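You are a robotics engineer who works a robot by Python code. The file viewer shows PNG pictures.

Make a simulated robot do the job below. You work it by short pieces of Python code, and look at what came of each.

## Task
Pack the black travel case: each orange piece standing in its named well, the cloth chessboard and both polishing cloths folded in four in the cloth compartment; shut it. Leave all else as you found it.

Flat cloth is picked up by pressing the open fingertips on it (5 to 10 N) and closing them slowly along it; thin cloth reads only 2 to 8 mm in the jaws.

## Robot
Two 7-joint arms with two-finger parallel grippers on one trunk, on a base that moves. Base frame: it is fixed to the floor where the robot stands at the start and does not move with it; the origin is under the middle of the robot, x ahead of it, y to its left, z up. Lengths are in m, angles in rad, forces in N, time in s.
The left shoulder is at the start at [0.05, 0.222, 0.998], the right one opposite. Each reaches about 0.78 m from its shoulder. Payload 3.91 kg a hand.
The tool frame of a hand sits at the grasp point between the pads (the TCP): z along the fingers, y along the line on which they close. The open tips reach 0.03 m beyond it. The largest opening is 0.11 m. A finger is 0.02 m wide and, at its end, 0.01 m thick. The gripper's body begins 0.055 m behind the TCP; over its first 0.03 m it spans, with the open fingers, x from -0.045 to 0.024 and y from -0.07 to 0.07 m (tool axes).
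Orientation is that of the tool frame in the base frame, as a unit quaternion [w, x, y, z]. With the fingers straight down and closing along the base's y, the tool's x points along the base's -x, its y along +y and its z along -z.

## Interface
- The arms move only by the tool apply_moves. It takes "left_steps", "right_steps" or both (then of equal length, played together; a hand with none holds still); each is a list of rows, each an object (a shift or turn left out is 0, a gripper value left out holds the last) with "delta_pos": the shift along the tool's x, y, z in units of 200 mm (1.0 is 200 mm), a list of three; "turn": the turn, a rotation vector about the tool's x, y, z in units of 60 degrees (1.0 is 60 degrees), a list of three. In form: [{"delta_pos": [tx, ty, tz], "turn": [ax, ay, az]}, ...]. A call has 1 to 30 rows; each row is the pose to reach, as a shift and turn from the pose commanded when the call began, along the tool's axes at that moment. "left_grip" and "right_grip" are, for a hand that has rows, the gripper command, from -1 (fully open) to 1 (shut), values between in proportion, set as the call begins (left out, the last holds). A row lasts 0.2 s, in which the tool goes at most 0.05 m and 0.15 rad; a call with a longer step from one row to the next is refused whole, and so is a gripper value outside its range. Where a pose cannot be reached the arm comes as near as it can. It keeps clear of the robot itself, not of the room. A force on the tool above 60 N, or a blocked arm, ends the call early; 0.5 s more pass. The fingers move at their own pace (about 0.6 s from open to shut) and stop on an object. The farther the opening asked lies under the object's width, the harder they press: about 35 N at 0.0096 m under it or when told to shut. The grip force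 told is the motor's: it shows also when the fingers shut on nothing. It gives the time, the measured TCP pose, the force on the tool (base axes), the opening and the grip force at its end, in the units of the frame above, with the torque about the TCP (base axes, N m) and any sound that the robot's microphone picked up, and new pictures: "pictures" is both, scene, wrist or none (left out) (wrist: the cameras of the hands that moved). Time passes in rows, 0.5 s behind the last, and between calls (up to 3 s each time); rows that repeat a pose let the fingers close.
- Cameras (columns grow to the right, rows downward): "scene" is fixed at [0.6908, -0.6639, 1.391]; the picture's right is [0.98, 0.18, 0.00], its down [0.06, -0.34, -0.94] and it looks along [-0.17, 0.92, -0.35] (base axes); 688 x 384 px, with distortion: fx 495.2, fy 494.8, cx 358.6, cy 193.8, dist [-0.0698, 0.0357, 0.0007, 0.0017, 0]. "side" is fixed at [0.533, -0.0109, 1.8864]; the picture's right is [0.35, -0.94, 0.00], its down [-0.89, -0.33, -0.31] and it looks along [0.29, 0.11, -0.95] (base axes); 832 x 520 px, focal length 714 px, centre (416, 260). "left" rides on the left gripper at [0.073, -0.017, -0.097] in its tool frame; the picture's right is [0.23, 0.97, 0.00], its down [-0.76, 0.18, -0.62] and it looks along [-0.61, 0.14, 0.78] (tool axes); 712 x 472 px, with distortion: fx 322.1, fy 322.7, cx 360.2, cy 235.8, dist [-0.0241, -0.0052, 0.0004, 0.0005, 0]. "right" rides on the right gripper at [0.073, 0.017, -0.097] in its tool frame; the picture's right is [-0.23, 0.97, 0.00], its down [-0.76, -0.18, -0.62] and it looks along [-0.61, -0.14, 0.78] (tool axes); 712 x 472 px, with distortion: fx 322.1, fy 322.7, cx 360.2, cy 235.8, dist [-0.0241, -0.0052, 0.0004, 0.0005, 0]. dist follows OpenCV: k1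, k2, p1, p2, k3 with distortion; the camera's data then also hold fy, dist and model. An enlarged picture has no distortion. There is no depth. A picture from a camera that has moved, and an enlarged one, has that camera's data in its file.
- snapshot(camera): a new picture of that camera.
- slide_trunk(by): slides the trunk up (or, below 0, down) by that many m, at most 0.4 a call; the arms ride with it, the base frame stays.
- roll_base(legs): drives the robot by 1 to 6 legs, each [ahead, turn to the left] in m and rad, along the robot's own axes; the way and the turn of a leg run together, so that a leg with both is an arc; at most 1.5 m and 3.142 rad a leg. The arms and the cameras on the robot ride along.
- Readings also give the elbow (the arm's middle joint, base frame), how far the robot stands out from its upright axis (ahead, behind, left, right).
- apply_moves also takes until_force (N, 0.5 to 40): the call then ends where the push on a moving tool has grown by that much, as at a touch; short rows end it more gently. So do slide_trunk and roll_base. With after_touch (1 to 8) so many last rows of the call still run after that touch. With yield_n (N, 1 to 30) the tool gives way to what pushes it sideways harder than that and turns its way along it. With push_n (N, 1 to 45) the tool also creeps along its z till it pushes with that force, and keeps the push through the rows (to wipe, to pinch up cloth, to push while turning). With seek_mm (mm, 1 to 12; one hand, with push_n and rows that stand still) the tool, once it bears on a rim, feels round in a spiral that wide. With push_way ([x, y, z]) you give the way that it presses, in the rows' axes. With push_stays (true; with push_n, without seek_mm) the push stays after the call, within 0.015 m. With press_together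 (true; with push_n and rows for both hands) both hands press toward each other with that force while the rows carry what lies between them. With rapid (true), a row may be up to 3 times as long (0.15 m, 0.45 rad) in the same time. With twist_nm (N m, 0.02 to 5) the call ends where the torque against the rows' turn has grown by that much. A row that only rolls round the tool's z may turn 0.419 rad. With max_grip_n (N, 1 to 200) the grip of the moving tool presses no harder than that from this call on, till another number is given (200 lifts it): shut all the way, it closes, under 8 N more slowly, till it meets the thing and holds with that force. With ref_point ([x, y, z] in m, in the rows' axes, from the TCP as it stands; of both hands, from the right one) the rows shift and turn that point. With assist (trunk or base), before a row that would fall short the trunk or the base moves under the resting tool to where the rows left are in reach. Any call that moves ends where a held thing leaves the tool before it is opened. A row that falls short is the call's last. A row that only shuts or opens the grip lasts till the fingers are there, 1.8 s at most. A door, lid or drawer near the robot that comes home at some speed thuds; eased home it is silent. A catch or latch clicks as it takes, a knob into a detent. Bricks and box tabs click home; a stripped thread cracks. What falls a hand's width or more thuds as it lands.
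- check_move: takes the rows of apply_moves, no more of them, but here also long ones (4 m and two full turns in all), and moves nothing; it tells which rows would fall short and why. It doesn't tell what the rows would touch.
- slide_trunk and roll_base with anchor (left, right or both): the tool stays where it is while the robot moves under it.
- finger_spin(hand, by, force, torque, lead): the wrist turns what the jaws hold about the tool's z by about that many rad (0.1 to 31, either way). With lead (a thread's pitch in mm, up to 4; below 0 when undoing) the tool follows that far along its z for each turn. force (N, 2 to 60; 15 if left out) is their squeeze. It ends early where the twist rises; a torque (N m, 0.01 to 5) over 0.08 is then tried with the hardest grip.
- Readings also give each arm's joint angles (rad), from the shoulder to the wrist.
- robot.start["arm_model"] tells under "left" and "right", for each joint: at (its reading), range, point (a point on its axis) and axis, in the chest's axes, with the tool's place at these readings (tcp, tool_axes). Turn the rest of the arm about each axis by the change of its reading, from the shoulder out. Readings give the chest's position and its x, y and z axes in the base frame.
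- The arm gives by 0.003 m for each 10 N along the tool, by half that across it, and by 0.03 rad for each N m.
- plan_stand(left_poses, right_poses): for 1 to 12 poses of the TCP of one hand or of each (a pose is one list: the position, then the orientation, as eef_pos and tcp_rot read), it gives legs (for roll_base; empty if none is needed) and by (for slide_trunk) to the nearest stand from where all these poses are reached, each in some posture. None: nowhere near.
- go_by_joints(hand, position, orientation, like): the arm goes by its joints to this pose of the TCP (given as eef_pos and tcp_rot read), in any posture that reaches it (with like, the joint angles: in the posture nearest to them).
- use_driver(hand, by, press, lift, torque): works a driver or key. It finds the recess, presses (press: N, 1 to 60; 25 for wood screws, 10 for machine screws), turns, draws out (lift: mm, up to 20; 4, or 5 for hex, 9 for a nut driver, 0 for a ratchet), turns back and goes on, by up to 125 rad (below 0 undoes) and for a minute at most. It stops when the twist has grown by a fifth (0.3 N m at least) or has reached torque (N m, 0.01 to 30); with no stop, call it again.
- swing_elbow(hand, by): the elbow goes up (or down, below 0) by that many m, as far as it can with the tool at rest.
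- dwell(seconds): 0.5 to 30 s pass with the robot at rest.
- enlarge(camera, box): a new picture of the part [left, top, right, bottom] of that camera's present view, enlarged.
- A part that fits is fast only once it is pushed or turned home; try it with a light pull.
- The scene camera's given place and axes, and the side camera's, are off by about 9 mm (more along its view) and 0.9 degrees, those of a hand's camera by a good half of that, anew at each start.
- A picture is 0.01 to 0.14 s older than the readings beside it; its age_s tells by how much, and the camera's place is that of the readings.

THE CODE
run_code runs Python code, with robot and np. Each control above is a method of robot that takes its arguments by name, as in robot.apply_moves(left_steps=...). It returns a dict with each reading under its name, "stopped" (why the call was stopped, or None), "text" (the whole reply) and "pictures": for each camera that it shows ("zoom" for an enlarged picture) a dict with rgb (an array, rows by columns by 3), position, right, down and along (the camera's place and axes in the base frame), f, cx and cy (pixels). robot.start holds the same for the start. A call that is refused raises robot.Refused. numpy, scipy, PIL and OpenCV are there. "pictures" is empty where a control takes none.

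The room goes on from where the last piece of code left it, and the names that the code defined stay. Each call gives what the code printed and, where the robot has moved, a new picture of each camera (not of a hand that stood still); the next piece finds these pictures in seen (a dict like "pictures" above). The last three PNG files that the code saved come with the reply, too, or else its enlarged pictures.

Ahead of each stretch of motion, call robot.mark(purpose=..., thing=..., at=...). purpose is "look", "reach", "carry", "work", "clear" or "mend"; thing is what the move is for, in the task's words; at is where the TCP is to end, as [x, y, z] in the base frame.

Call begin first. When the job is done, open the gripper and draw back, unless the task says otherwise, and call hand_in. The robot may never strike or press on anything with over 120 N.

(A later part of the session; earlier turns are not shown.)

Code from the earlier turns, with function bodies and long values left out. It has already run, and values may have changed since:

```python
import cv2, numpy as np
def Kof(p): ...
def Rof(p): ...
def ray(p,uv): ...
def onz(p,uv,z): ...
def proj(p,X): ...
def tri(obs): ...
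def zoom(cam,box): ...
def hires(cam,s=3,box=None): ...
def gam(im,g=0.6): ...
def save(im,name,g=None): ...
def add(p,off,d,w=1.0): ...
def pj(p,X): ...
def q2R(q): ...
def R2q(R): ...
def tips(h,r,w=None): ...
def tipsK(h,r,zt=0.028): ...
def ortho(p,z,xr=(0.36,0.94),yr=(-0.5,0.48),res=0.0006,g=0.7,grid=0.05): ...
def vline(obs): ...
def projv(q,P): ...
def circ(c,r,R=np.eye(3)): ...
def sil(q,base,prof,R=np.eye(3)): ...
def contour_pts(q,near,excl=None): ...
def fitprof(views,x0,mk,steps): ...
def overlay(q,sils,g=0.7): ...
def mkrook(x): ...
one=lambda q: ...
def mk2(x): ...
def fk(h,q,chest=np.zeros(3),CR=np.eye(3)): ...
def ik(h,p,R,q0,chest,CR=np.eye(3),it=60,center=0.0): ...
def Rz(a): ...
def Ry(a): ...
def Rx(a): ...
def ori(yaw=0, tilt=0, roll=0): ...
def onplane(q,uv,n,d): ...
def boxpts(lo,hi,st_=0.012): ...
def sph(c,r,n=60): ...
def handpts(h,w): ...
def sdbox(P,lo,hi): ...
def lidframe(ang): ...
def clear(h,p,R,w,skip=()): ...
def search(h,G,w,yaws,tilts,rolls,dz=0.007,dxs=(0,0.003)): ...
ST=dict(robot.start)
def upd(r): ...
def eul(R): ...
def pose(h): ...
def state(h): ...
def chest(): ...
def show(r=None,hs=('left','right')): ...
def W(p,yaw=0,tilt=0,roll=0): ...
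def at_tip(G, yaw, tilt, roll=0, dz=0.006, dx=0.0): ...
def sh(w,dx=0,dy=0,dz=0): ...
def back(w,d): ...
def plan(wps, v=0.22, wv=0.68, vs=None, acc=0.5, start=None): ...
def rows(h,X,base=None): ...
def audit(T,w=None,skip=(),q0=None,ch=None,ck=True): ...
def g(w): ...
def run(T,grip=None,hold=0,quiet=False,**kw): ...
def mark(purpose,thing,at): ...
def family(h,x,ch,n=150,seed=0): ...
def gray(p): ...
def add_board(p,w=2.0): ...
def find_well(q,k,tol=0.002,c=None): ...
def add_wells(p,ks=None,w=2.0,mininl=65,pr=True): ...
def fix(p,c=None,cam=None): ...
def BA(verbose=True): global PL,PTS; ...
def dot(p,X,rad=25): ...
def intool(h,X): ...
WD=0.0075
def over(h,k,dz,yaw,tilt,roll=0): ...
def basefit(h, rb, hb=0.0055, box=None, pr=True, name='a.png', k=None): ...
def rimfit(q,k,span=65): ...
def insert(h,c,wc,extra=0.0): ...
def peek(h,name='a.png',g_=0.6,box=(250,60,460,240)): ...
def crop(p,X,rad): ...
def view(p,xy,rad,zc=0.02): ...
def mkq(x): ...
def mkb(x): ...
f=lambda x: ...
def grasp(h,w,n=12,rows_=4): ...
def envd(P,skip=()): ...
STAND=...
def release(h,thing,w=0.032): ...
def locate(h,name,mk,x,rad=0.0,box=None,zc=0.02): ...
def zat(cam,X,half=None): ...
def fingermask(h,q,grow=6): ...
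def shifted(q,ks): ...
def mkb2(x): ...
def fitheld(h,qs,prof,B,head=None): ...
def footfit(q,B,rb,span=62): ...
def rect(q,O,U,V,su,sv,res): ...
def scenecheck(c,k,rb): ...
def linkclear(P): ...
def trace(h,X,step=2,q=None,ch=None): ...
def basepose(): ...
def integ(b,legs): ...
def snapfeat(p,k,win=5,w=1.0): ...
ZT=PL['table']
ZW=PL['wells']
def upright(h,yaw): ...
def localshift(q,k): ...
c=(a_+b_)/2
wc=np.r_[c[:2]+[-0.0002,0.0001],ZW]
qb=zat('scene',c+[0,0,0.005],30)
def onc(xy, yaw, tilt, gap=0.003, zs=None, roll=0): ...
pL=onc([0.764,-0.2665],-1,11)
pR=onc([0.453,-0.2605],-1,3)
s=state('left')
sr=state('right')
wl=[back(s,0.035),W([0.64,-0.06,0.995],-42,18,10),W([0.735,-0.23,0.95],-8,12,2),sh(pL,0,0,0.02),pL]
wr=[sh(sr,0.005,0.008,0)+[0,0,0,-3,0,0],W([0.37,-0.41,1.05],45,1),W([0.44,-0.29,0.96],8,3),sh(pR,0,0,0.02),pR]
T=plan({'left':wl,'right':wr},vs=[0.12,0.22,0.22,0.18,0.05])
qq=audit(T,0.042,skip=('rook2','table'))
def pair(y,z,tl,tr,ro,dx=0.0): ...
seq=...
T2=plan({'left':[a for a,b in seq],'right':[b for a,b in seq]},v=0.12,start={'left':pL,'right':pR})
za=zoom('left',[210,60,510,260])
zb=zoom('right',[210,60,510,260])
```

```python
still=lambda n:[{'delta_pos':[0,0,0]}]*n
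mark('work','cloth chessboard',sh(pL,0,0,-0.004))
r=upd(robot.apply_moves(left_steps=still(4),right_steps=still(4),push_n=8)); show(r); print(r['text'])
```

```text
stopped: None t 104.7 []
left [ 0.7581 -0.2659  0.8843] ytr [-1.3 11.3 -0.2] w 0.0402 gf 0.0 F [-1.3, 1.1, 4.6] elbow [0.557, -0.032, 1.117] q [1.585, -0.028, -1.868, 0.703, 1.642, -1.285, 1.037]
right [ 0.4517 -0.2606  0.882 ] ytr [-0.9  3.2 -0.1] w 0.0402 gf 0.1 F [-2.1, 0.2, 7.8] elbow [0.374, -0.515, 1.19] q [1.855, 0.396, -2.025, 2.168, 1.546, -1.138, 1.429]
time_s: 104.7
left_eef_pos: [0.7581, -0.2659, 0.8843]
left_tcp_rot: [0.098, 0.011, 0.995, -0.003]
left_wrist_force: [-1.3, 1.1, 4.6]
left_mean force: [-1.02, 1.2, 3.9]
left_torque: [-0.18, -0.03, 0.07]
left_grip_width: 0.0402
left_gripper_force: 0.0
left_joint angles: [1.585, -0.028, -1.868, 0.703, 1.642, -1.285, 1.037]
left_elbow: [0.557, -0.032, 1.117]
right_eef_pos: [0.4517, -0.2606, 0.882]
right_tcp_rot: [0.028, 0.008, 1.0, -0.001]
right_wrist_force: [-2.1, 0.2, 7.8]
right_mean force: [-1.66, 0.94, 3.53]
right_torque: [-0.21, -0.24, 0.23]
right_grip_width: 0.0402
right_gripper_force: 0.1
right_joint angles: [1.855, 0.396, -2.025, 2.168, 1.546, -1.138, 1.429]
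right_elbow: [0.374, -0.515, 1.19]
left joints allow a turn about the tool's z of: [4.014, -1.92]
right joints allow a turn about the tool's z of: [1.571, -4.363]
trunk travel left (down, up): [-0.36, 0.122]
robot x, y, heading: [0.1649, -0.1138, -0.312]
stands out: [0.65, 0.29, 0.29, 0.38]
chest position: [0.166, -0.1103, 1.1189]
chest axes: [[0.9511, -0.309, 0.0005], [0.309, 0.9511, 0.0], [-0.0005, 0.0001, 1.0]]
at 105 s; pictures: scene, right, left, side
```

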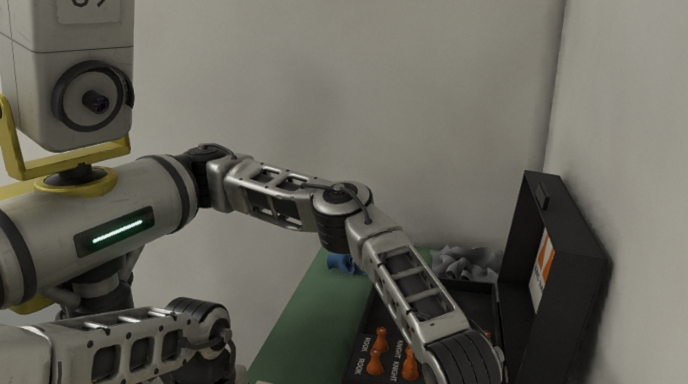

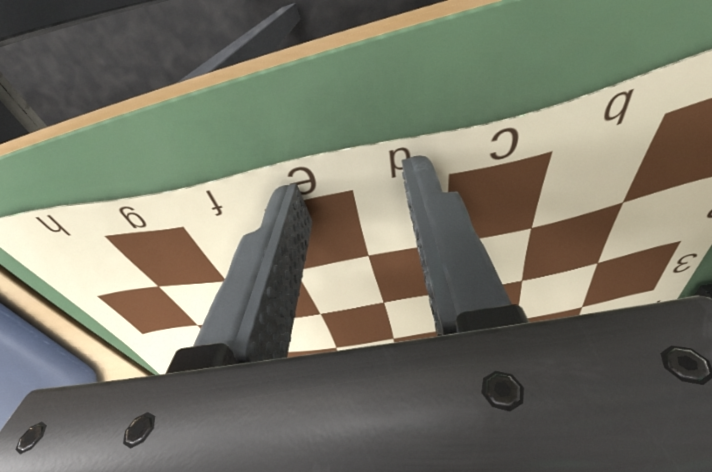

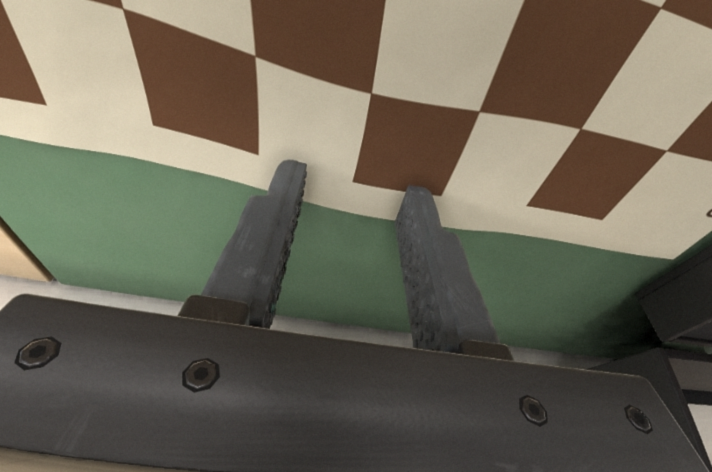

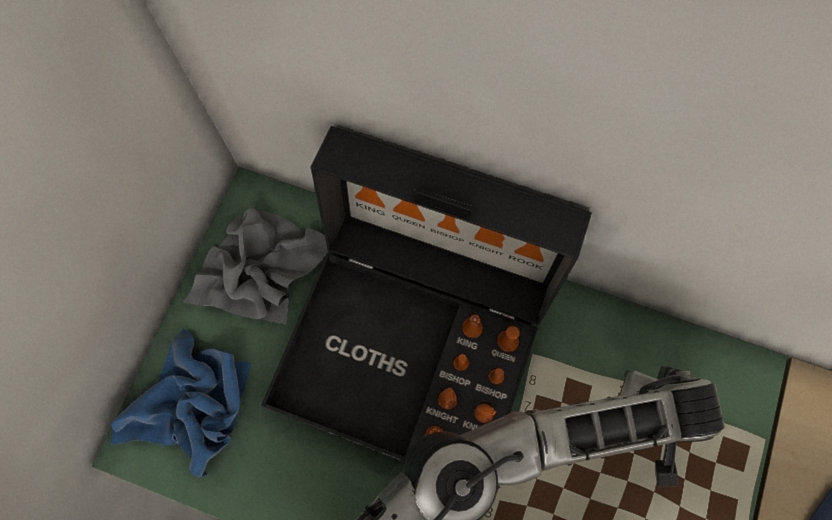

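```python
r=upd(robot.apply_moves(left_steps=still(6),push_n=11)); show(r)
```

```text
stopped: None t 106.3 []
left [ 0.7587 -0.2668  0.8827] ytr [-1.3 11.3 -0.1] w 0.0402 gf 0.3 F [-2.4, 1.7, 9.5] elbow [0.555, -0.035, 1.115] q [1.578, -0.038, -1.866, 0.681, 1.641, -1.286, 1.026]
right [ 0.4517 -0.2605  0.882 ] ytr [-0.9  3.3 -0.1] w 0.0402 gf 0.0 F [-1.7, -0.1, 8.2] elbow [0.374, -0.515, 1.19] q [1.855, 0.396, -2.025, 2.166, 1.546, -1.138, 1.428]
at 106 s; pictures: scene, side
```

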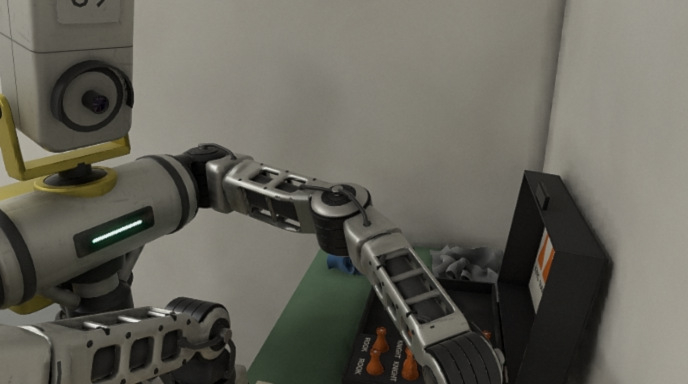

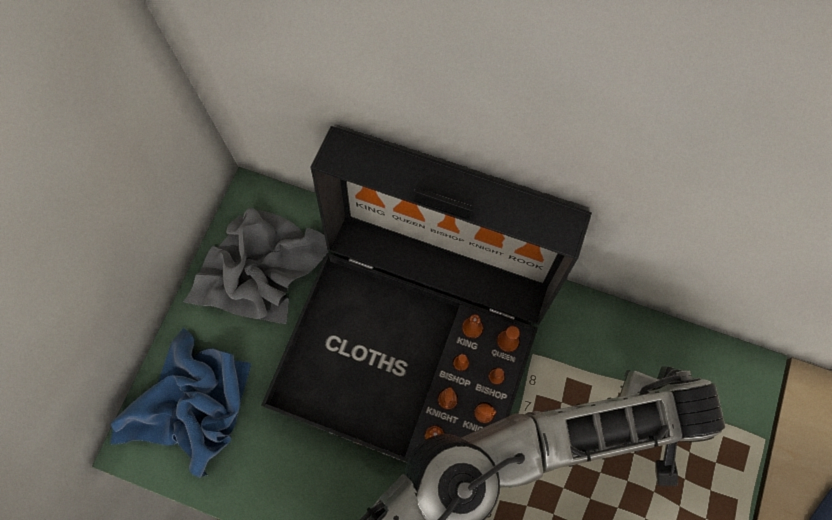

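```python
r=upd(robot.apply_moves(left_steps=still(8),right_steps=still(8),left_grip=1,right_grip=1,max_grip_n=25)); show(r)
def both(name='a.png',box=(210,60,510,260),g_=0.8):
    za=zoom('left',box); zb=zoom('right',box); save(np.hstack([za['rgb'],zb['rgb']]),name,g_)
both()
```

```text
stopped: None t 109.3 []
left [ 0.7588 -0.267   0.8827] ytr [-1.3 11.3 -0.3] w 0.0025 gf 20.8 F [-2.4, 1.5, 8.9] elbow [0.556, -0.0339, 1.115] q [1.578, -0.035, -1.862, 0.686, 1.637, -1.285, 1.031]
right [ 0.4523 -0.26    0.882 ] ytr [-1.1  3.1  0. ] w 0.0024 gf 21.4 F [-0.5, 0.6, 7.3] elbow [0.375, -0.515, 1.189] q [1.854, 0.394, -2.021, 2.162, 1.55, -1.14, 1.428]
at 109 s; pictures: scene, right, left, side, a.png
```

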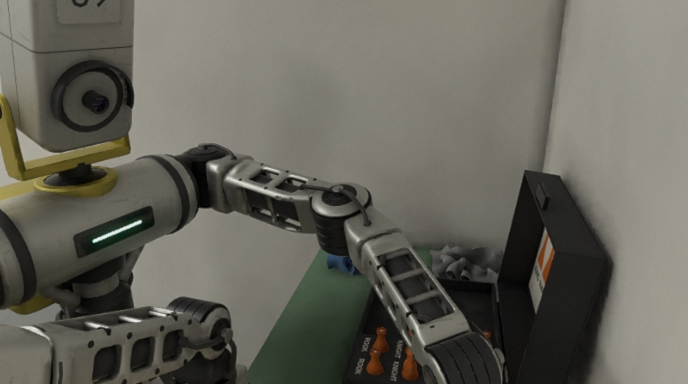

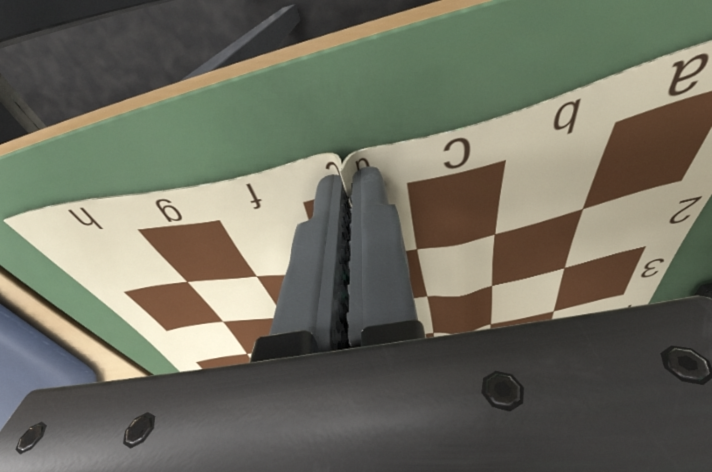

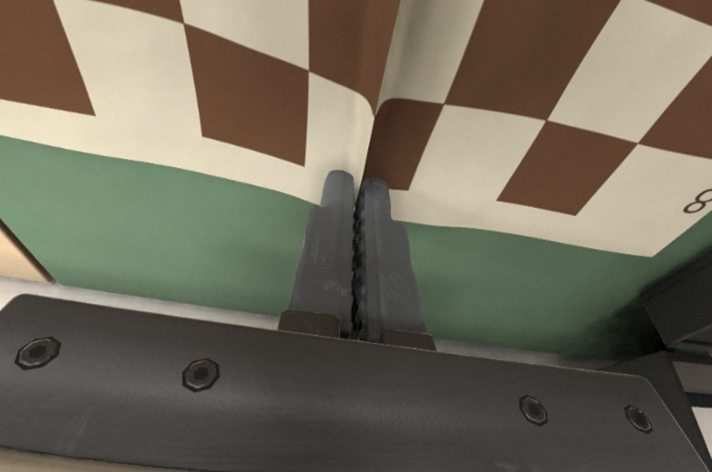

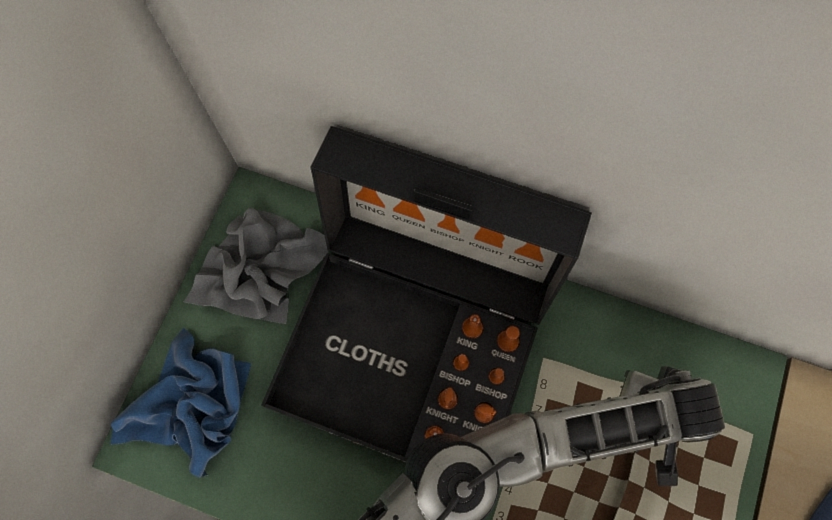

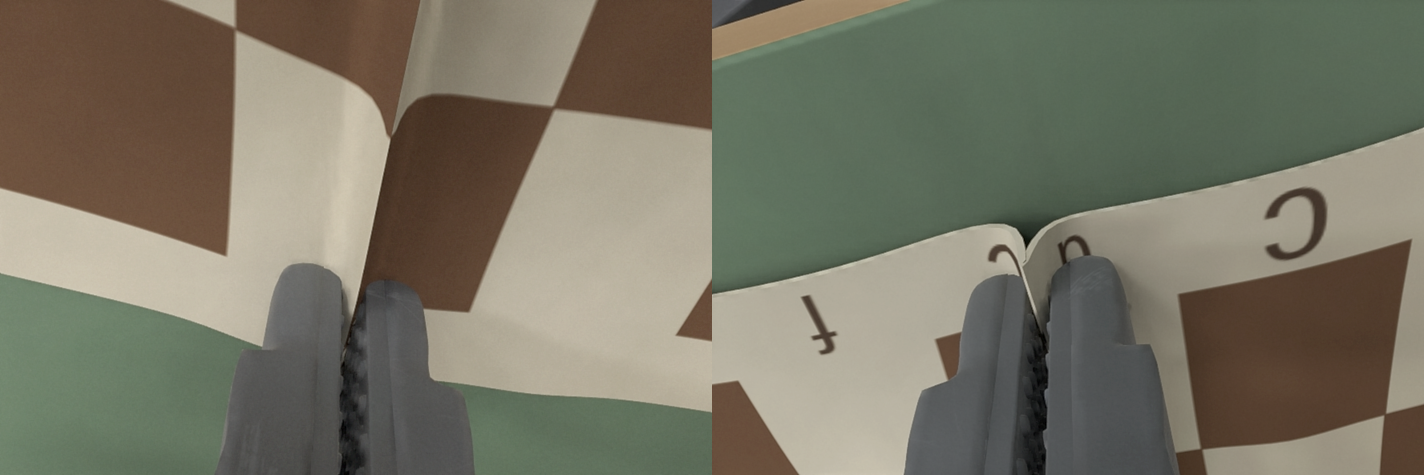

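```python
PD=0.024
def tipof(h):
    p,R=pose(h); return p+R[:,2]*PD
def tipW(xyz,yaw,tilt,roll=0): return W(np.array(xyz)-ori(yaw,tilt,roll)[:,2]*PD,yaw,tilt,roll)
tL,tR=tipof('left'),tipof('right'); print(tL,tR,np.linalg.norm(tL-tR))
def pair(y,z,tl,tr,ro): return tipW([0.7625,y,z],0,tl,ro),tipW([0.4535,y,z],0,tr,ro)
seq=[pair(-0.268,0.90,12,4,-1),pair(-0.305,0.99,18,7,-12),pair(-0.385,1.04,23,10,-27)]
T=plan({'left':[a for a,b in seq],'right':[b for a,b in seq]},v=0.13,acc=0.25); audit(T,0.004,skip=('table',))
mark('work','cloth chessboard',seq[-1][0]); r=run(T)
```

```text
[ 0.7635 -0.2672  0.8592] [ 0.4536 -0.26    0.858 ] 0.3099709134767676
left 11 rows {'f': ('back', 0.1255), 'b': ('back', 0.1078), 'arm': ('back', 0.134)} ikerr 0.0001 q [ 1.81 -0.07 -1.69  0.76  1.63 -1.08  1.29] elbow [ 0.542 -0.043  1.187]
right 11 rows {'f': ('shorts', 0.1748), 'b': ('shorts', 0.1552), 'arm': ('table', 0.186)} ikerr 0.0002 q [ 2.33  0.58 -1.92  2.22  1.79 -1.66  1.12] elbow [ 0.283 -0.537  1.292]
hand gap 0.13
check: every row is in reach
stopped: None t 112.0 []
left [ 0.754  -0.3752  1.0563] ytr [  0.2  23.  -26.8] w 0.0025 gf 21.0 F [-1.8, 2.6, 1.8] elbow [0.544, -0.043, 1.183] q [1.799, -0.075, -1.674, 0.757, 1.602, -1.084, 1.292]
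right [ 0.4497 -0.375   1.0584] ytr [  0.   10.1 -27. ] w 0.0024 gf 22.0 F [0.4, 1.4, 0.4] elbow [0.283, -0.538, 1.29] q [2.325, 0.583, -1.918, 2.225, 1.782, -1.662, 1.127]
at 112 s; pictures: scene, right, left, side
```

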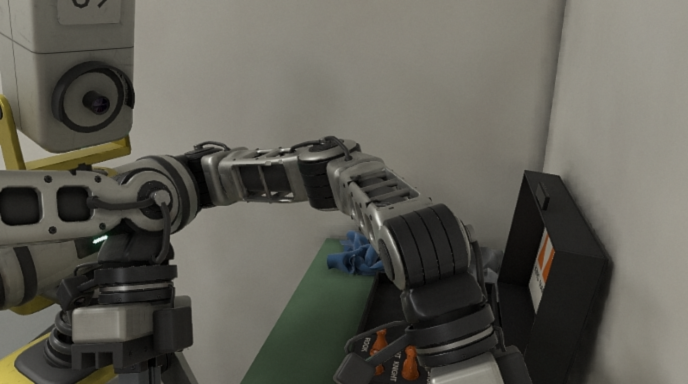

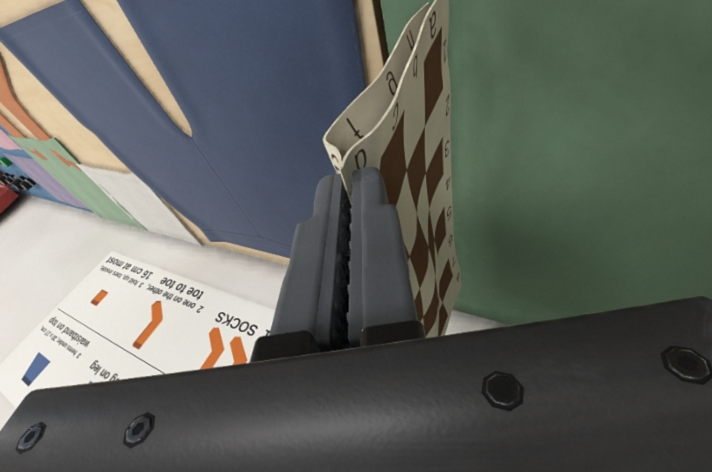

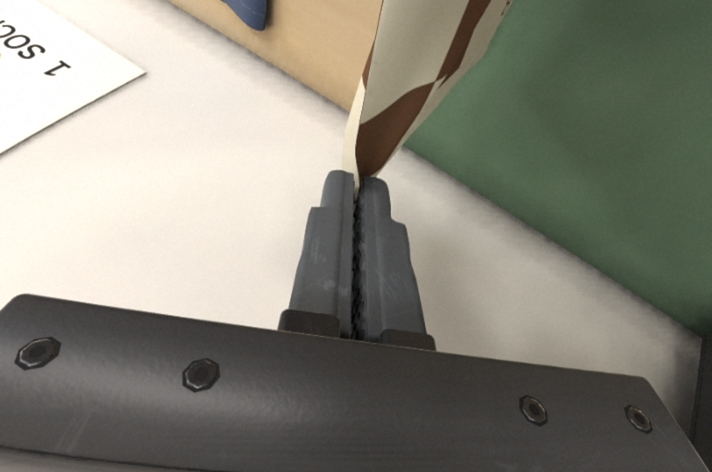

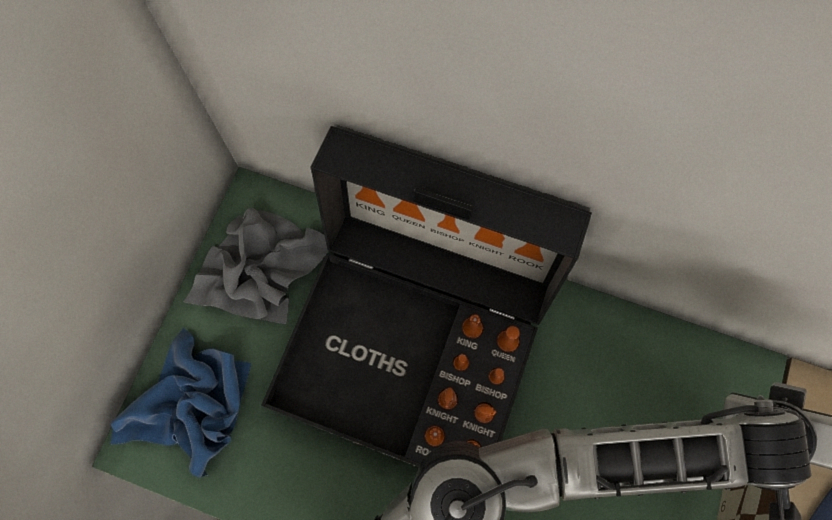

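```python
seq=[pair(-0.378,1.018,22,10,-27),pair(-0.345,0.985,21,9,-28),pair(-0.27,0.912,17,7,-30),pair(-0.228,0.874,14,5,-31),pair(-0.212,0.869,13,5,-31)]
T=plan({'left':[a for a,b in seq],'right':[b for a,b in seq]},v=0.09,acc=0.25); audit(T,0.004)
mark('work','cloth chessboard',seq[-1][0]); r=run(T)
```

```text
left 15 rows {'f': ('table', 0.0061), 'b': ('queen', 0.029), 'arm': ('lid', 0.063)} ikerr 0.0002 q [ 1.53  0.57 -1.75  1.38  1.59 -0.79  1.18] elbow [0.575 0.142 1.105]
right 15 rows {'f': ('table', 0.0072), 'b': ('table', 0.0525), 'arm': ('table', 0.156)} ikerr 0.0001 q [ 1.91 -0.21 -2.02  1.88  1.72 -1.54  1.63] elbow [ 0.431 -0.347  1.205]
hand gap 0.131
check: every row is in reach
stopped: None t 116.8 []
left [ 0.757  -0.1994  0.8886] ytr [  0.1  13.  -31.2] w 0.0025 gf 21.1 F [-2.0, -0.8, 1.1] elbow [0.575, 0.142, 1.106] q [1.527, 0.571, -1.752, 1.382, 1.592, -0.778, 1.183]
right [ 0.4506 -0.1989  0.8895] ytr [  0.2   5.  -31.3] w 0.0024 gf 21.7 F [-1.1, 0.3, 3.1] elbow [0.432, -0.346, 1.203] q [1.89, -0.211, -2.016, 1.871, 1.707, -1.552, 1.63]
at 117 s; pictures: scene, right, left, side
```

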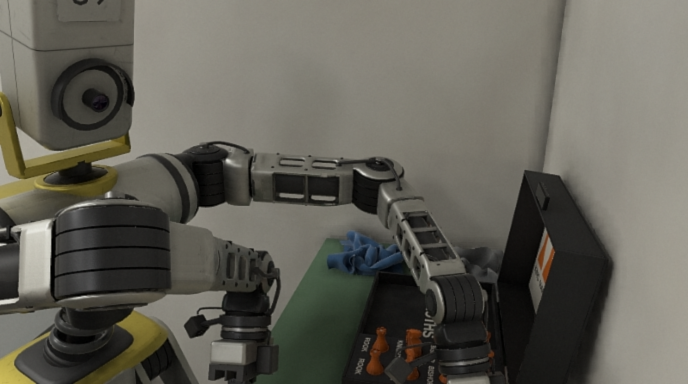

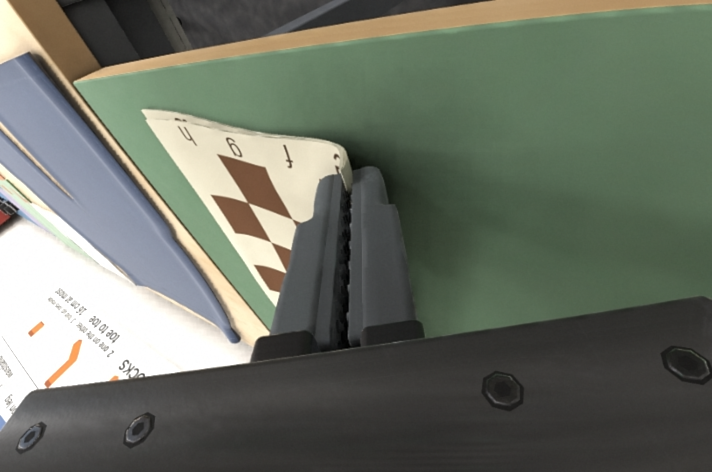

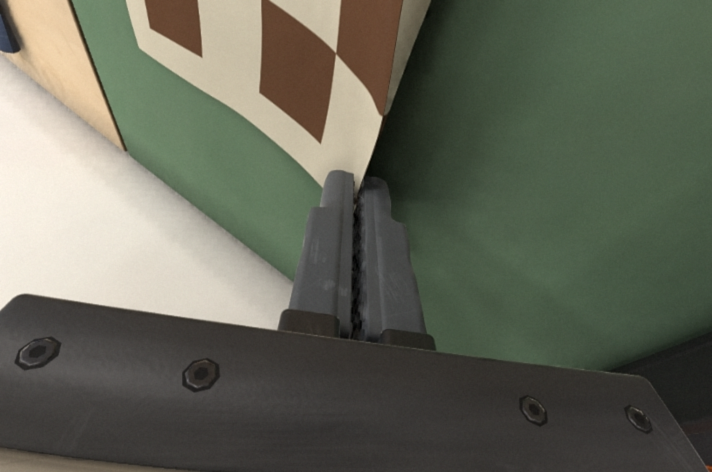

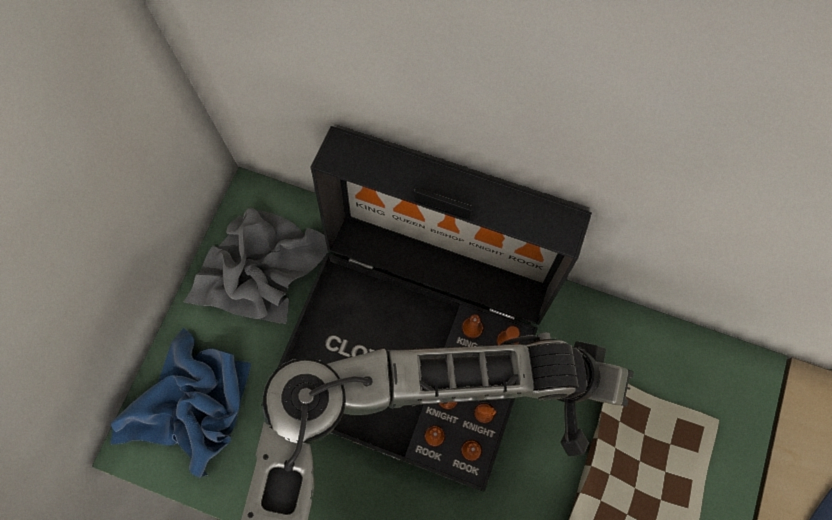

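```python
sl,sr=state('left'),state('right')
hL=onc([0.605,-0.222],-90,8,0.03); hR=onc([0.605,-0.357],90,8,0.03)
wl=[back(sl,0.03),W([0.70,-0.175,0.95],-40,10,-15),hL]; wr=[back(sr,0.03),W([0.49,-0.31,0.95],40,6,-12),hR]
T=plan({'left':wl,'right':wr},vs=[0.08,0.22,0.2]); qq=audit(T,0.02)
mark('clear','cloth chessboard',back(sl,0.03))
r=upd(robot.apply_moves(left_steps=still(2),right_steps=still(2),left_grip=g(0.018),right_grip=g(0.018),max_grip_n=200)); print(ST['left_grip_width'],ST['right_grip_width'])
mark('reach','cloth chessboard',hL); r=run(T)
```

```text
left 17 rows {'f': ('table', 0.0105), 'b': ('queen', 0.0275), 'arm': ('lid', 0.065)} ikerr 0.0002 q [ 1.67  0.41 -1.75  1.66  1.65 -1.28 -0.02] elbow [0.58  0.093 1.144]
right 17 rows {'f': ('table', 0.0122), 'b': ('table', 0.0613), 'arm': ('table', 0.165)} ikerr 0.0002 q [ 1.72  0.49 -1.86  1.46  1.85 -1.29 -0.97] elbow [ 0.364 -0.537  1.157]
hand gap 0.07
check: every row is in reach
0.0184 0.0184
stopped: None t 121.3 []
left [ 0.6051 -0.2177  0.9141] ytr [-89.9   7.6  -0.2] w 0.0184 gf 0.0 F [1.1, 0.5, 0.8] elbow [0.58, 0.092, 1.142] q [1.67, 0.401, -1.747, 1.651, 1.658, -1.295, -0.023]
right [ 0.6043 -0.3624  0.9121] ytr [89.9  8.4  0.1] w 0.0184 gf 0.1 F [-1.9, -0.1, 0.7] elbow [0.363, -0.538, 1.153] q [1.721, 0.494, -1.855, 1.463, 1.854, -1.293, -0.979]
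at 121 s; pictures: scene, right, left, side
```

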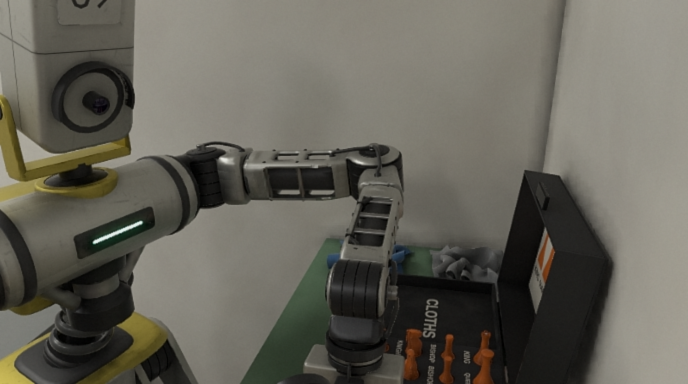

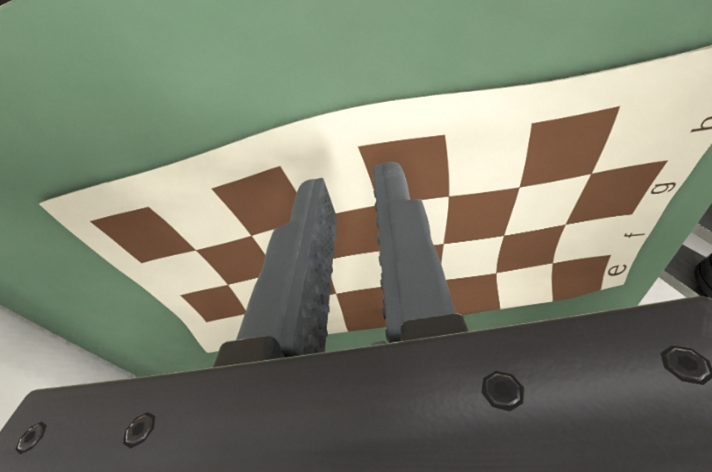

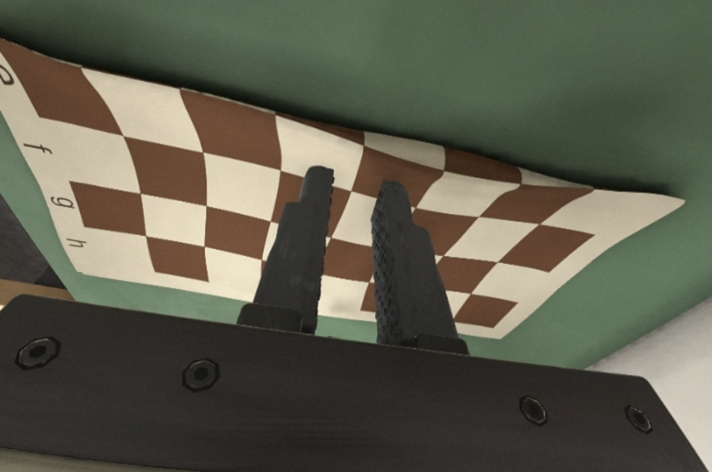

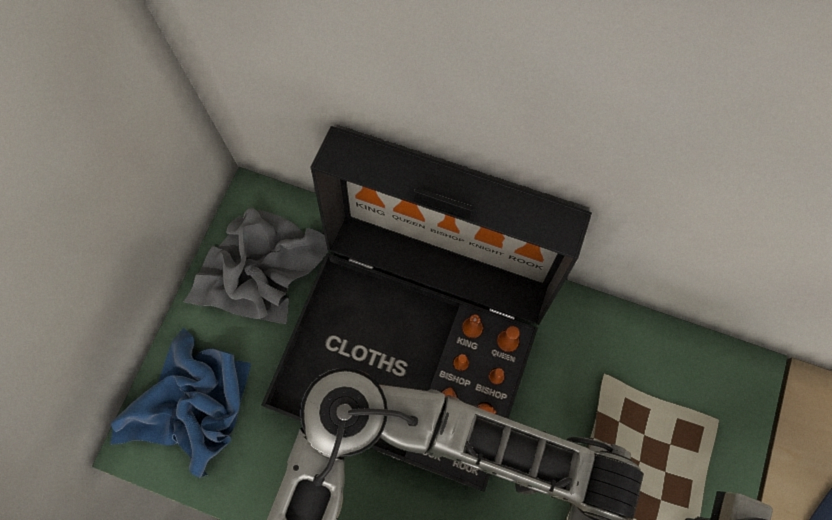

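```python
def snap(cam):
    p=robot.snapshot(camera=cam)['pictures'][cam]; p['cam']=cam; return p
def orth3(ps,z,xr,yr,res=0.0006,g_=0.8,name='a.png'): save(np.hstack([ortho(p,z,xr,yr,res,g_) for p in ps]),name)
sl_,sr_,ss_=snap('left'),snap('right'),snap('side')
orth3([sl_,sr_,ss_],ZT+0.004,(0.40,0.82),(-0.42,-0.16),0.0005)
```

```text
at 121 s; pictures: a.png
```

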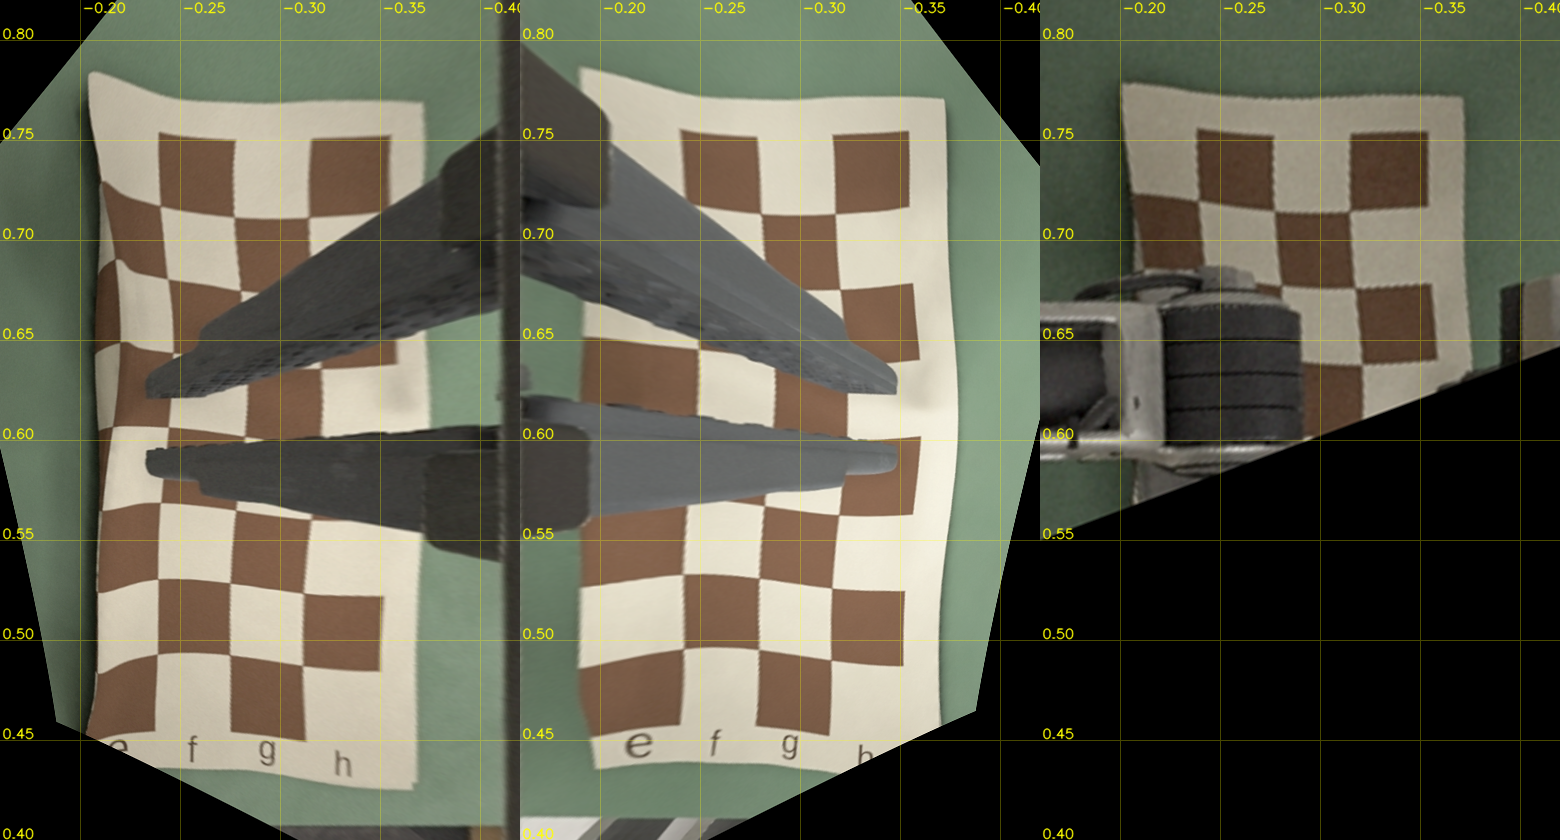

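```python
def Fz(h): return ST[h+'_wrist_force'][2]
pL=onc([0.606,-0.225],-92,7,-0.0024,zs=0.8527); pR=onc([0.601,-0.360],88,7,-0.0024,zs=0.8527)
T=plan({'left':[sh(pL,0,0,0.014),pL],'right':[sh(pR,0,0,0.014),pR]},vs=[0.04,0.02])
f0={h:Fz(h) for h in T}
mark('reach','cloth chessboard',pL); r=run(T,grip={'left':0.046,'right':0.046},until_force=13,hold=1); print({h:round(Fz(h)-f0[h],1) for h in T}, r.get('left_mean force'),r.get('right_mean force'))
both()
```

```text
stopped: None t 123.3 []
left [ 0.6061 -0.2221  0.8831] ytr [-92.2   7.   -0. ] w 0.0464 gf 0.1 F [-0.1, 0.8, 7.3] elbow [0.581, 0.083, 1.13] q [1.627, 0.37, -1.796, 1.613, 1.623, -1.241, -0.063]
right [ 0.6014 -0.3633  0.8832] ytr [88.   6.9  0. ] w 0.0464 gf 0.1 F [-0.6, 0.5, 2.7] elbow [0.365, -0.537, 1.141] q [1.677, 0.487, -1.885, 1.473, 1.794, -1.244, -0.923]
{'left': 6.5, 'right': 2.0} None None
at 123 s; pictures: scene, right, left, side, a.png
```

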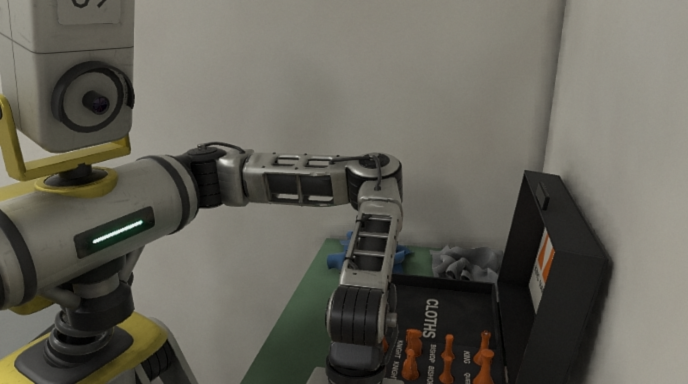

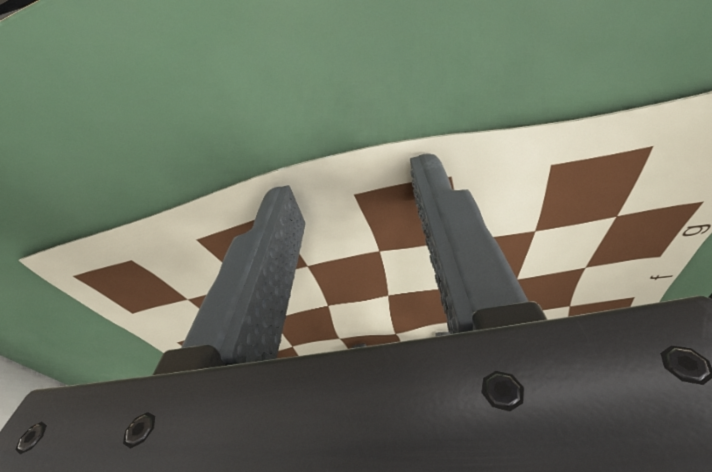

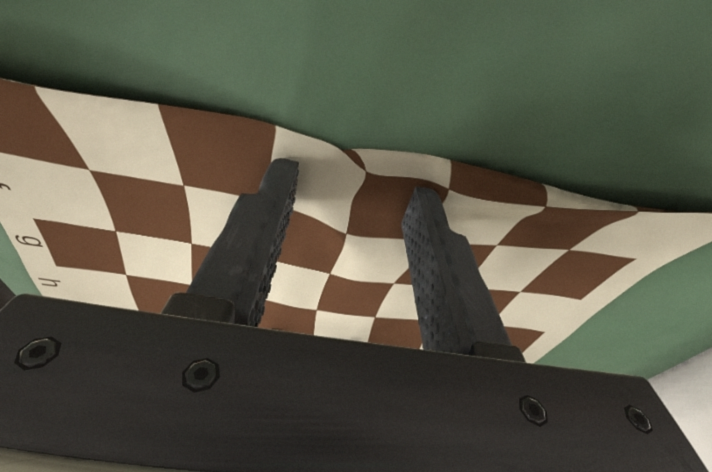

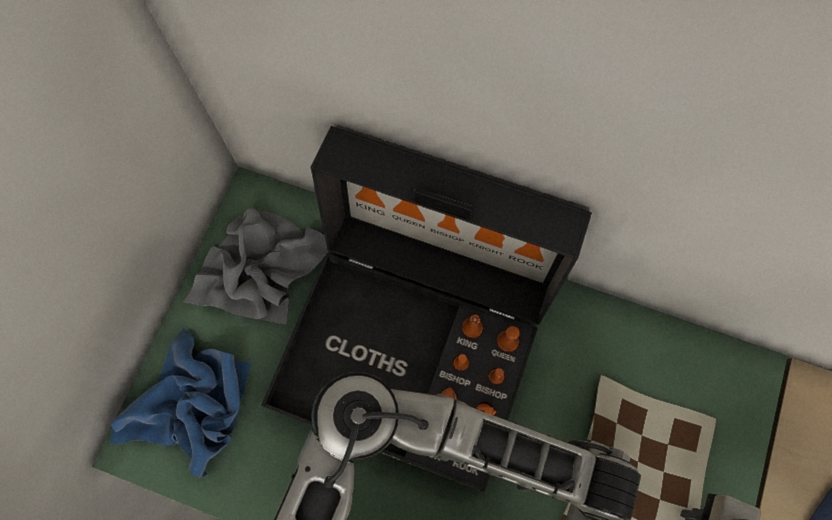

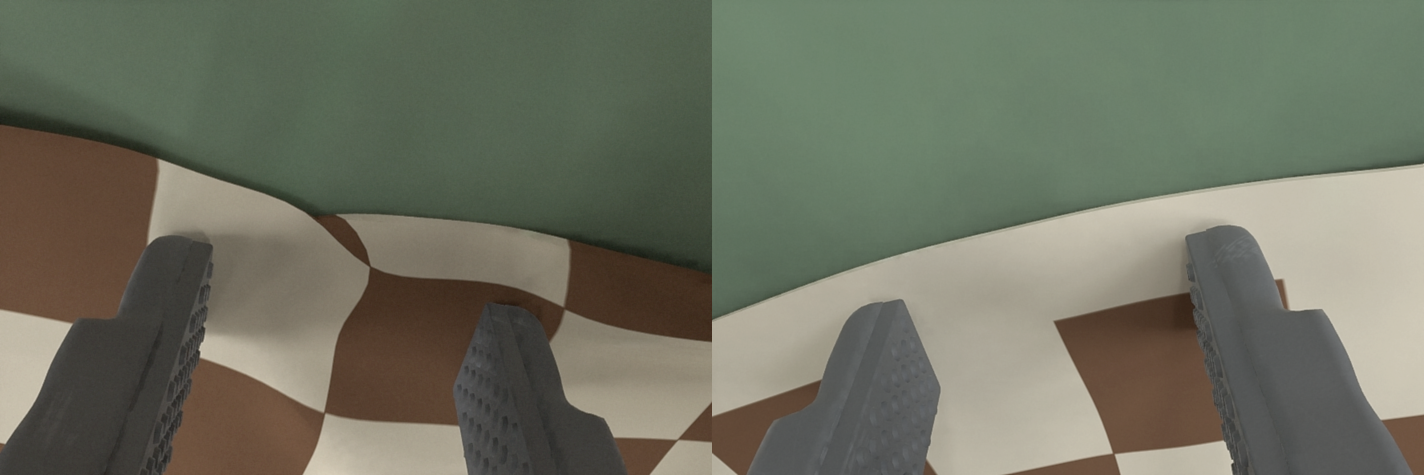

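```python
sr=state('right'); pR=onc([0.601,-0.351],88,4,-0.003,zs=0.8524)
T=plan({'right':[sh(sr,0,0.002,0.004),sh(pR,0,0,0.006),pR]},v=0.025)
mark('reach','cloth chessboard',pR); r=run(T,until_force=12,hold=1); show(None,('left',)); print({h:round(Fz(h)-f0[h],1) for h in f0})
```

```text
stopped: None t 124.9 []
right [ 0.6011 -0.3536  0.8829] ytr [87.9  3.8 -0. ] w 0.0456 gf 0.1 F [-2.2, 0.8, 7.0] elbow [0.373, -0.528, 1.145] q [1.689, 0.445, -1.899, 1.482, 1.759, -1.264, -0.862]
left [ 0.6058 -0.2218  0.8831] ytr [-92.2   7.   -0. ] w 0.0464 gf 0.0 F [0.1, 0.4, 7.2] elbow [0.581, 0.083, 1.13] q [1.627, 0.37, -1.796, 1.614, 1.623, -1.243, -0.063]
{'left': 6.4, 'right': 6.3}
at 125 s; pictures: scene, right, side
```

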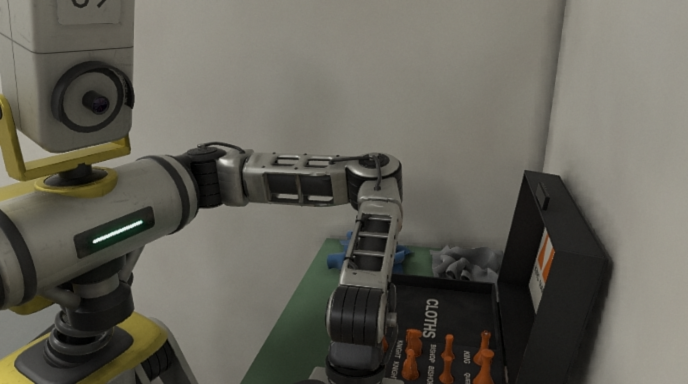

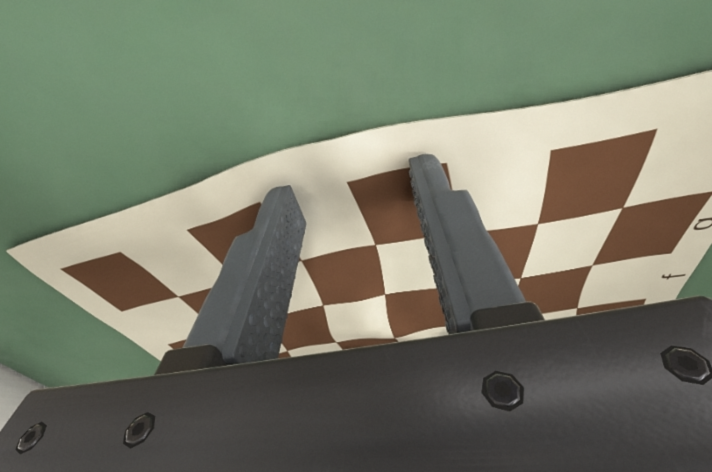

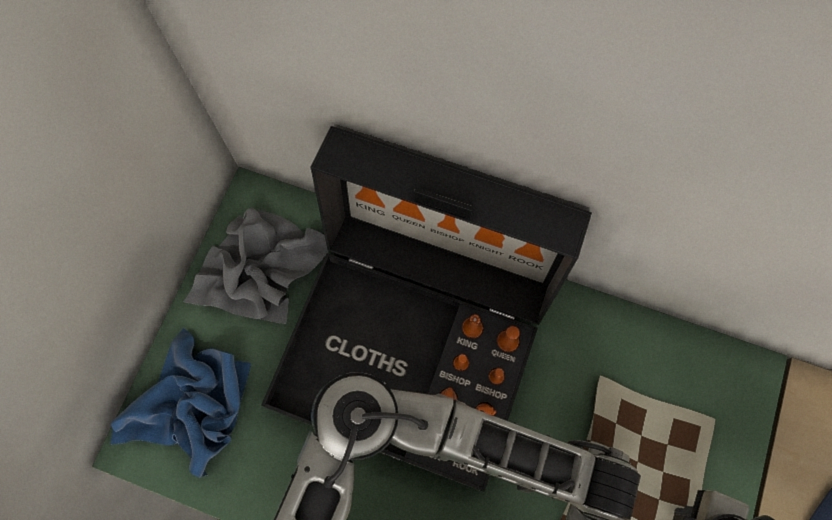

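```python
mark('work','cloth chessboard',state('left'))
r=upd(robot.apply_moves(left_steps=still(6),right_steps=still(6),left_grip=1,right_grip=1,max_grip_n=25)); show(r); both()
```

```text
stopped: None t 127.7 []
left [ 0.6059 -0.2217  0.8832] ytr [-92.    7.3   0.1] w 0.0021 gf 21.4 F [-1.2, 1.2, 8.2] elbow [0.581, 0.084, 1.129] q [1.627, 0.374, -1.794, 1.62, 1.62, -1.239, -0.061]
right [ 0.6014 -0.3533  0.883 ] ytr [88.1  3.8 -0.2] w 0.0025 gf 21.4 F [0.3, 0.5, 6.7] elbow [0.374, -0.526, 1.15] q [1.712, 0.438, -1.93, 1.482, 1.782, -1.243, -0.869]
at 128 s; pictures: scene, right, left, side, a.png
```

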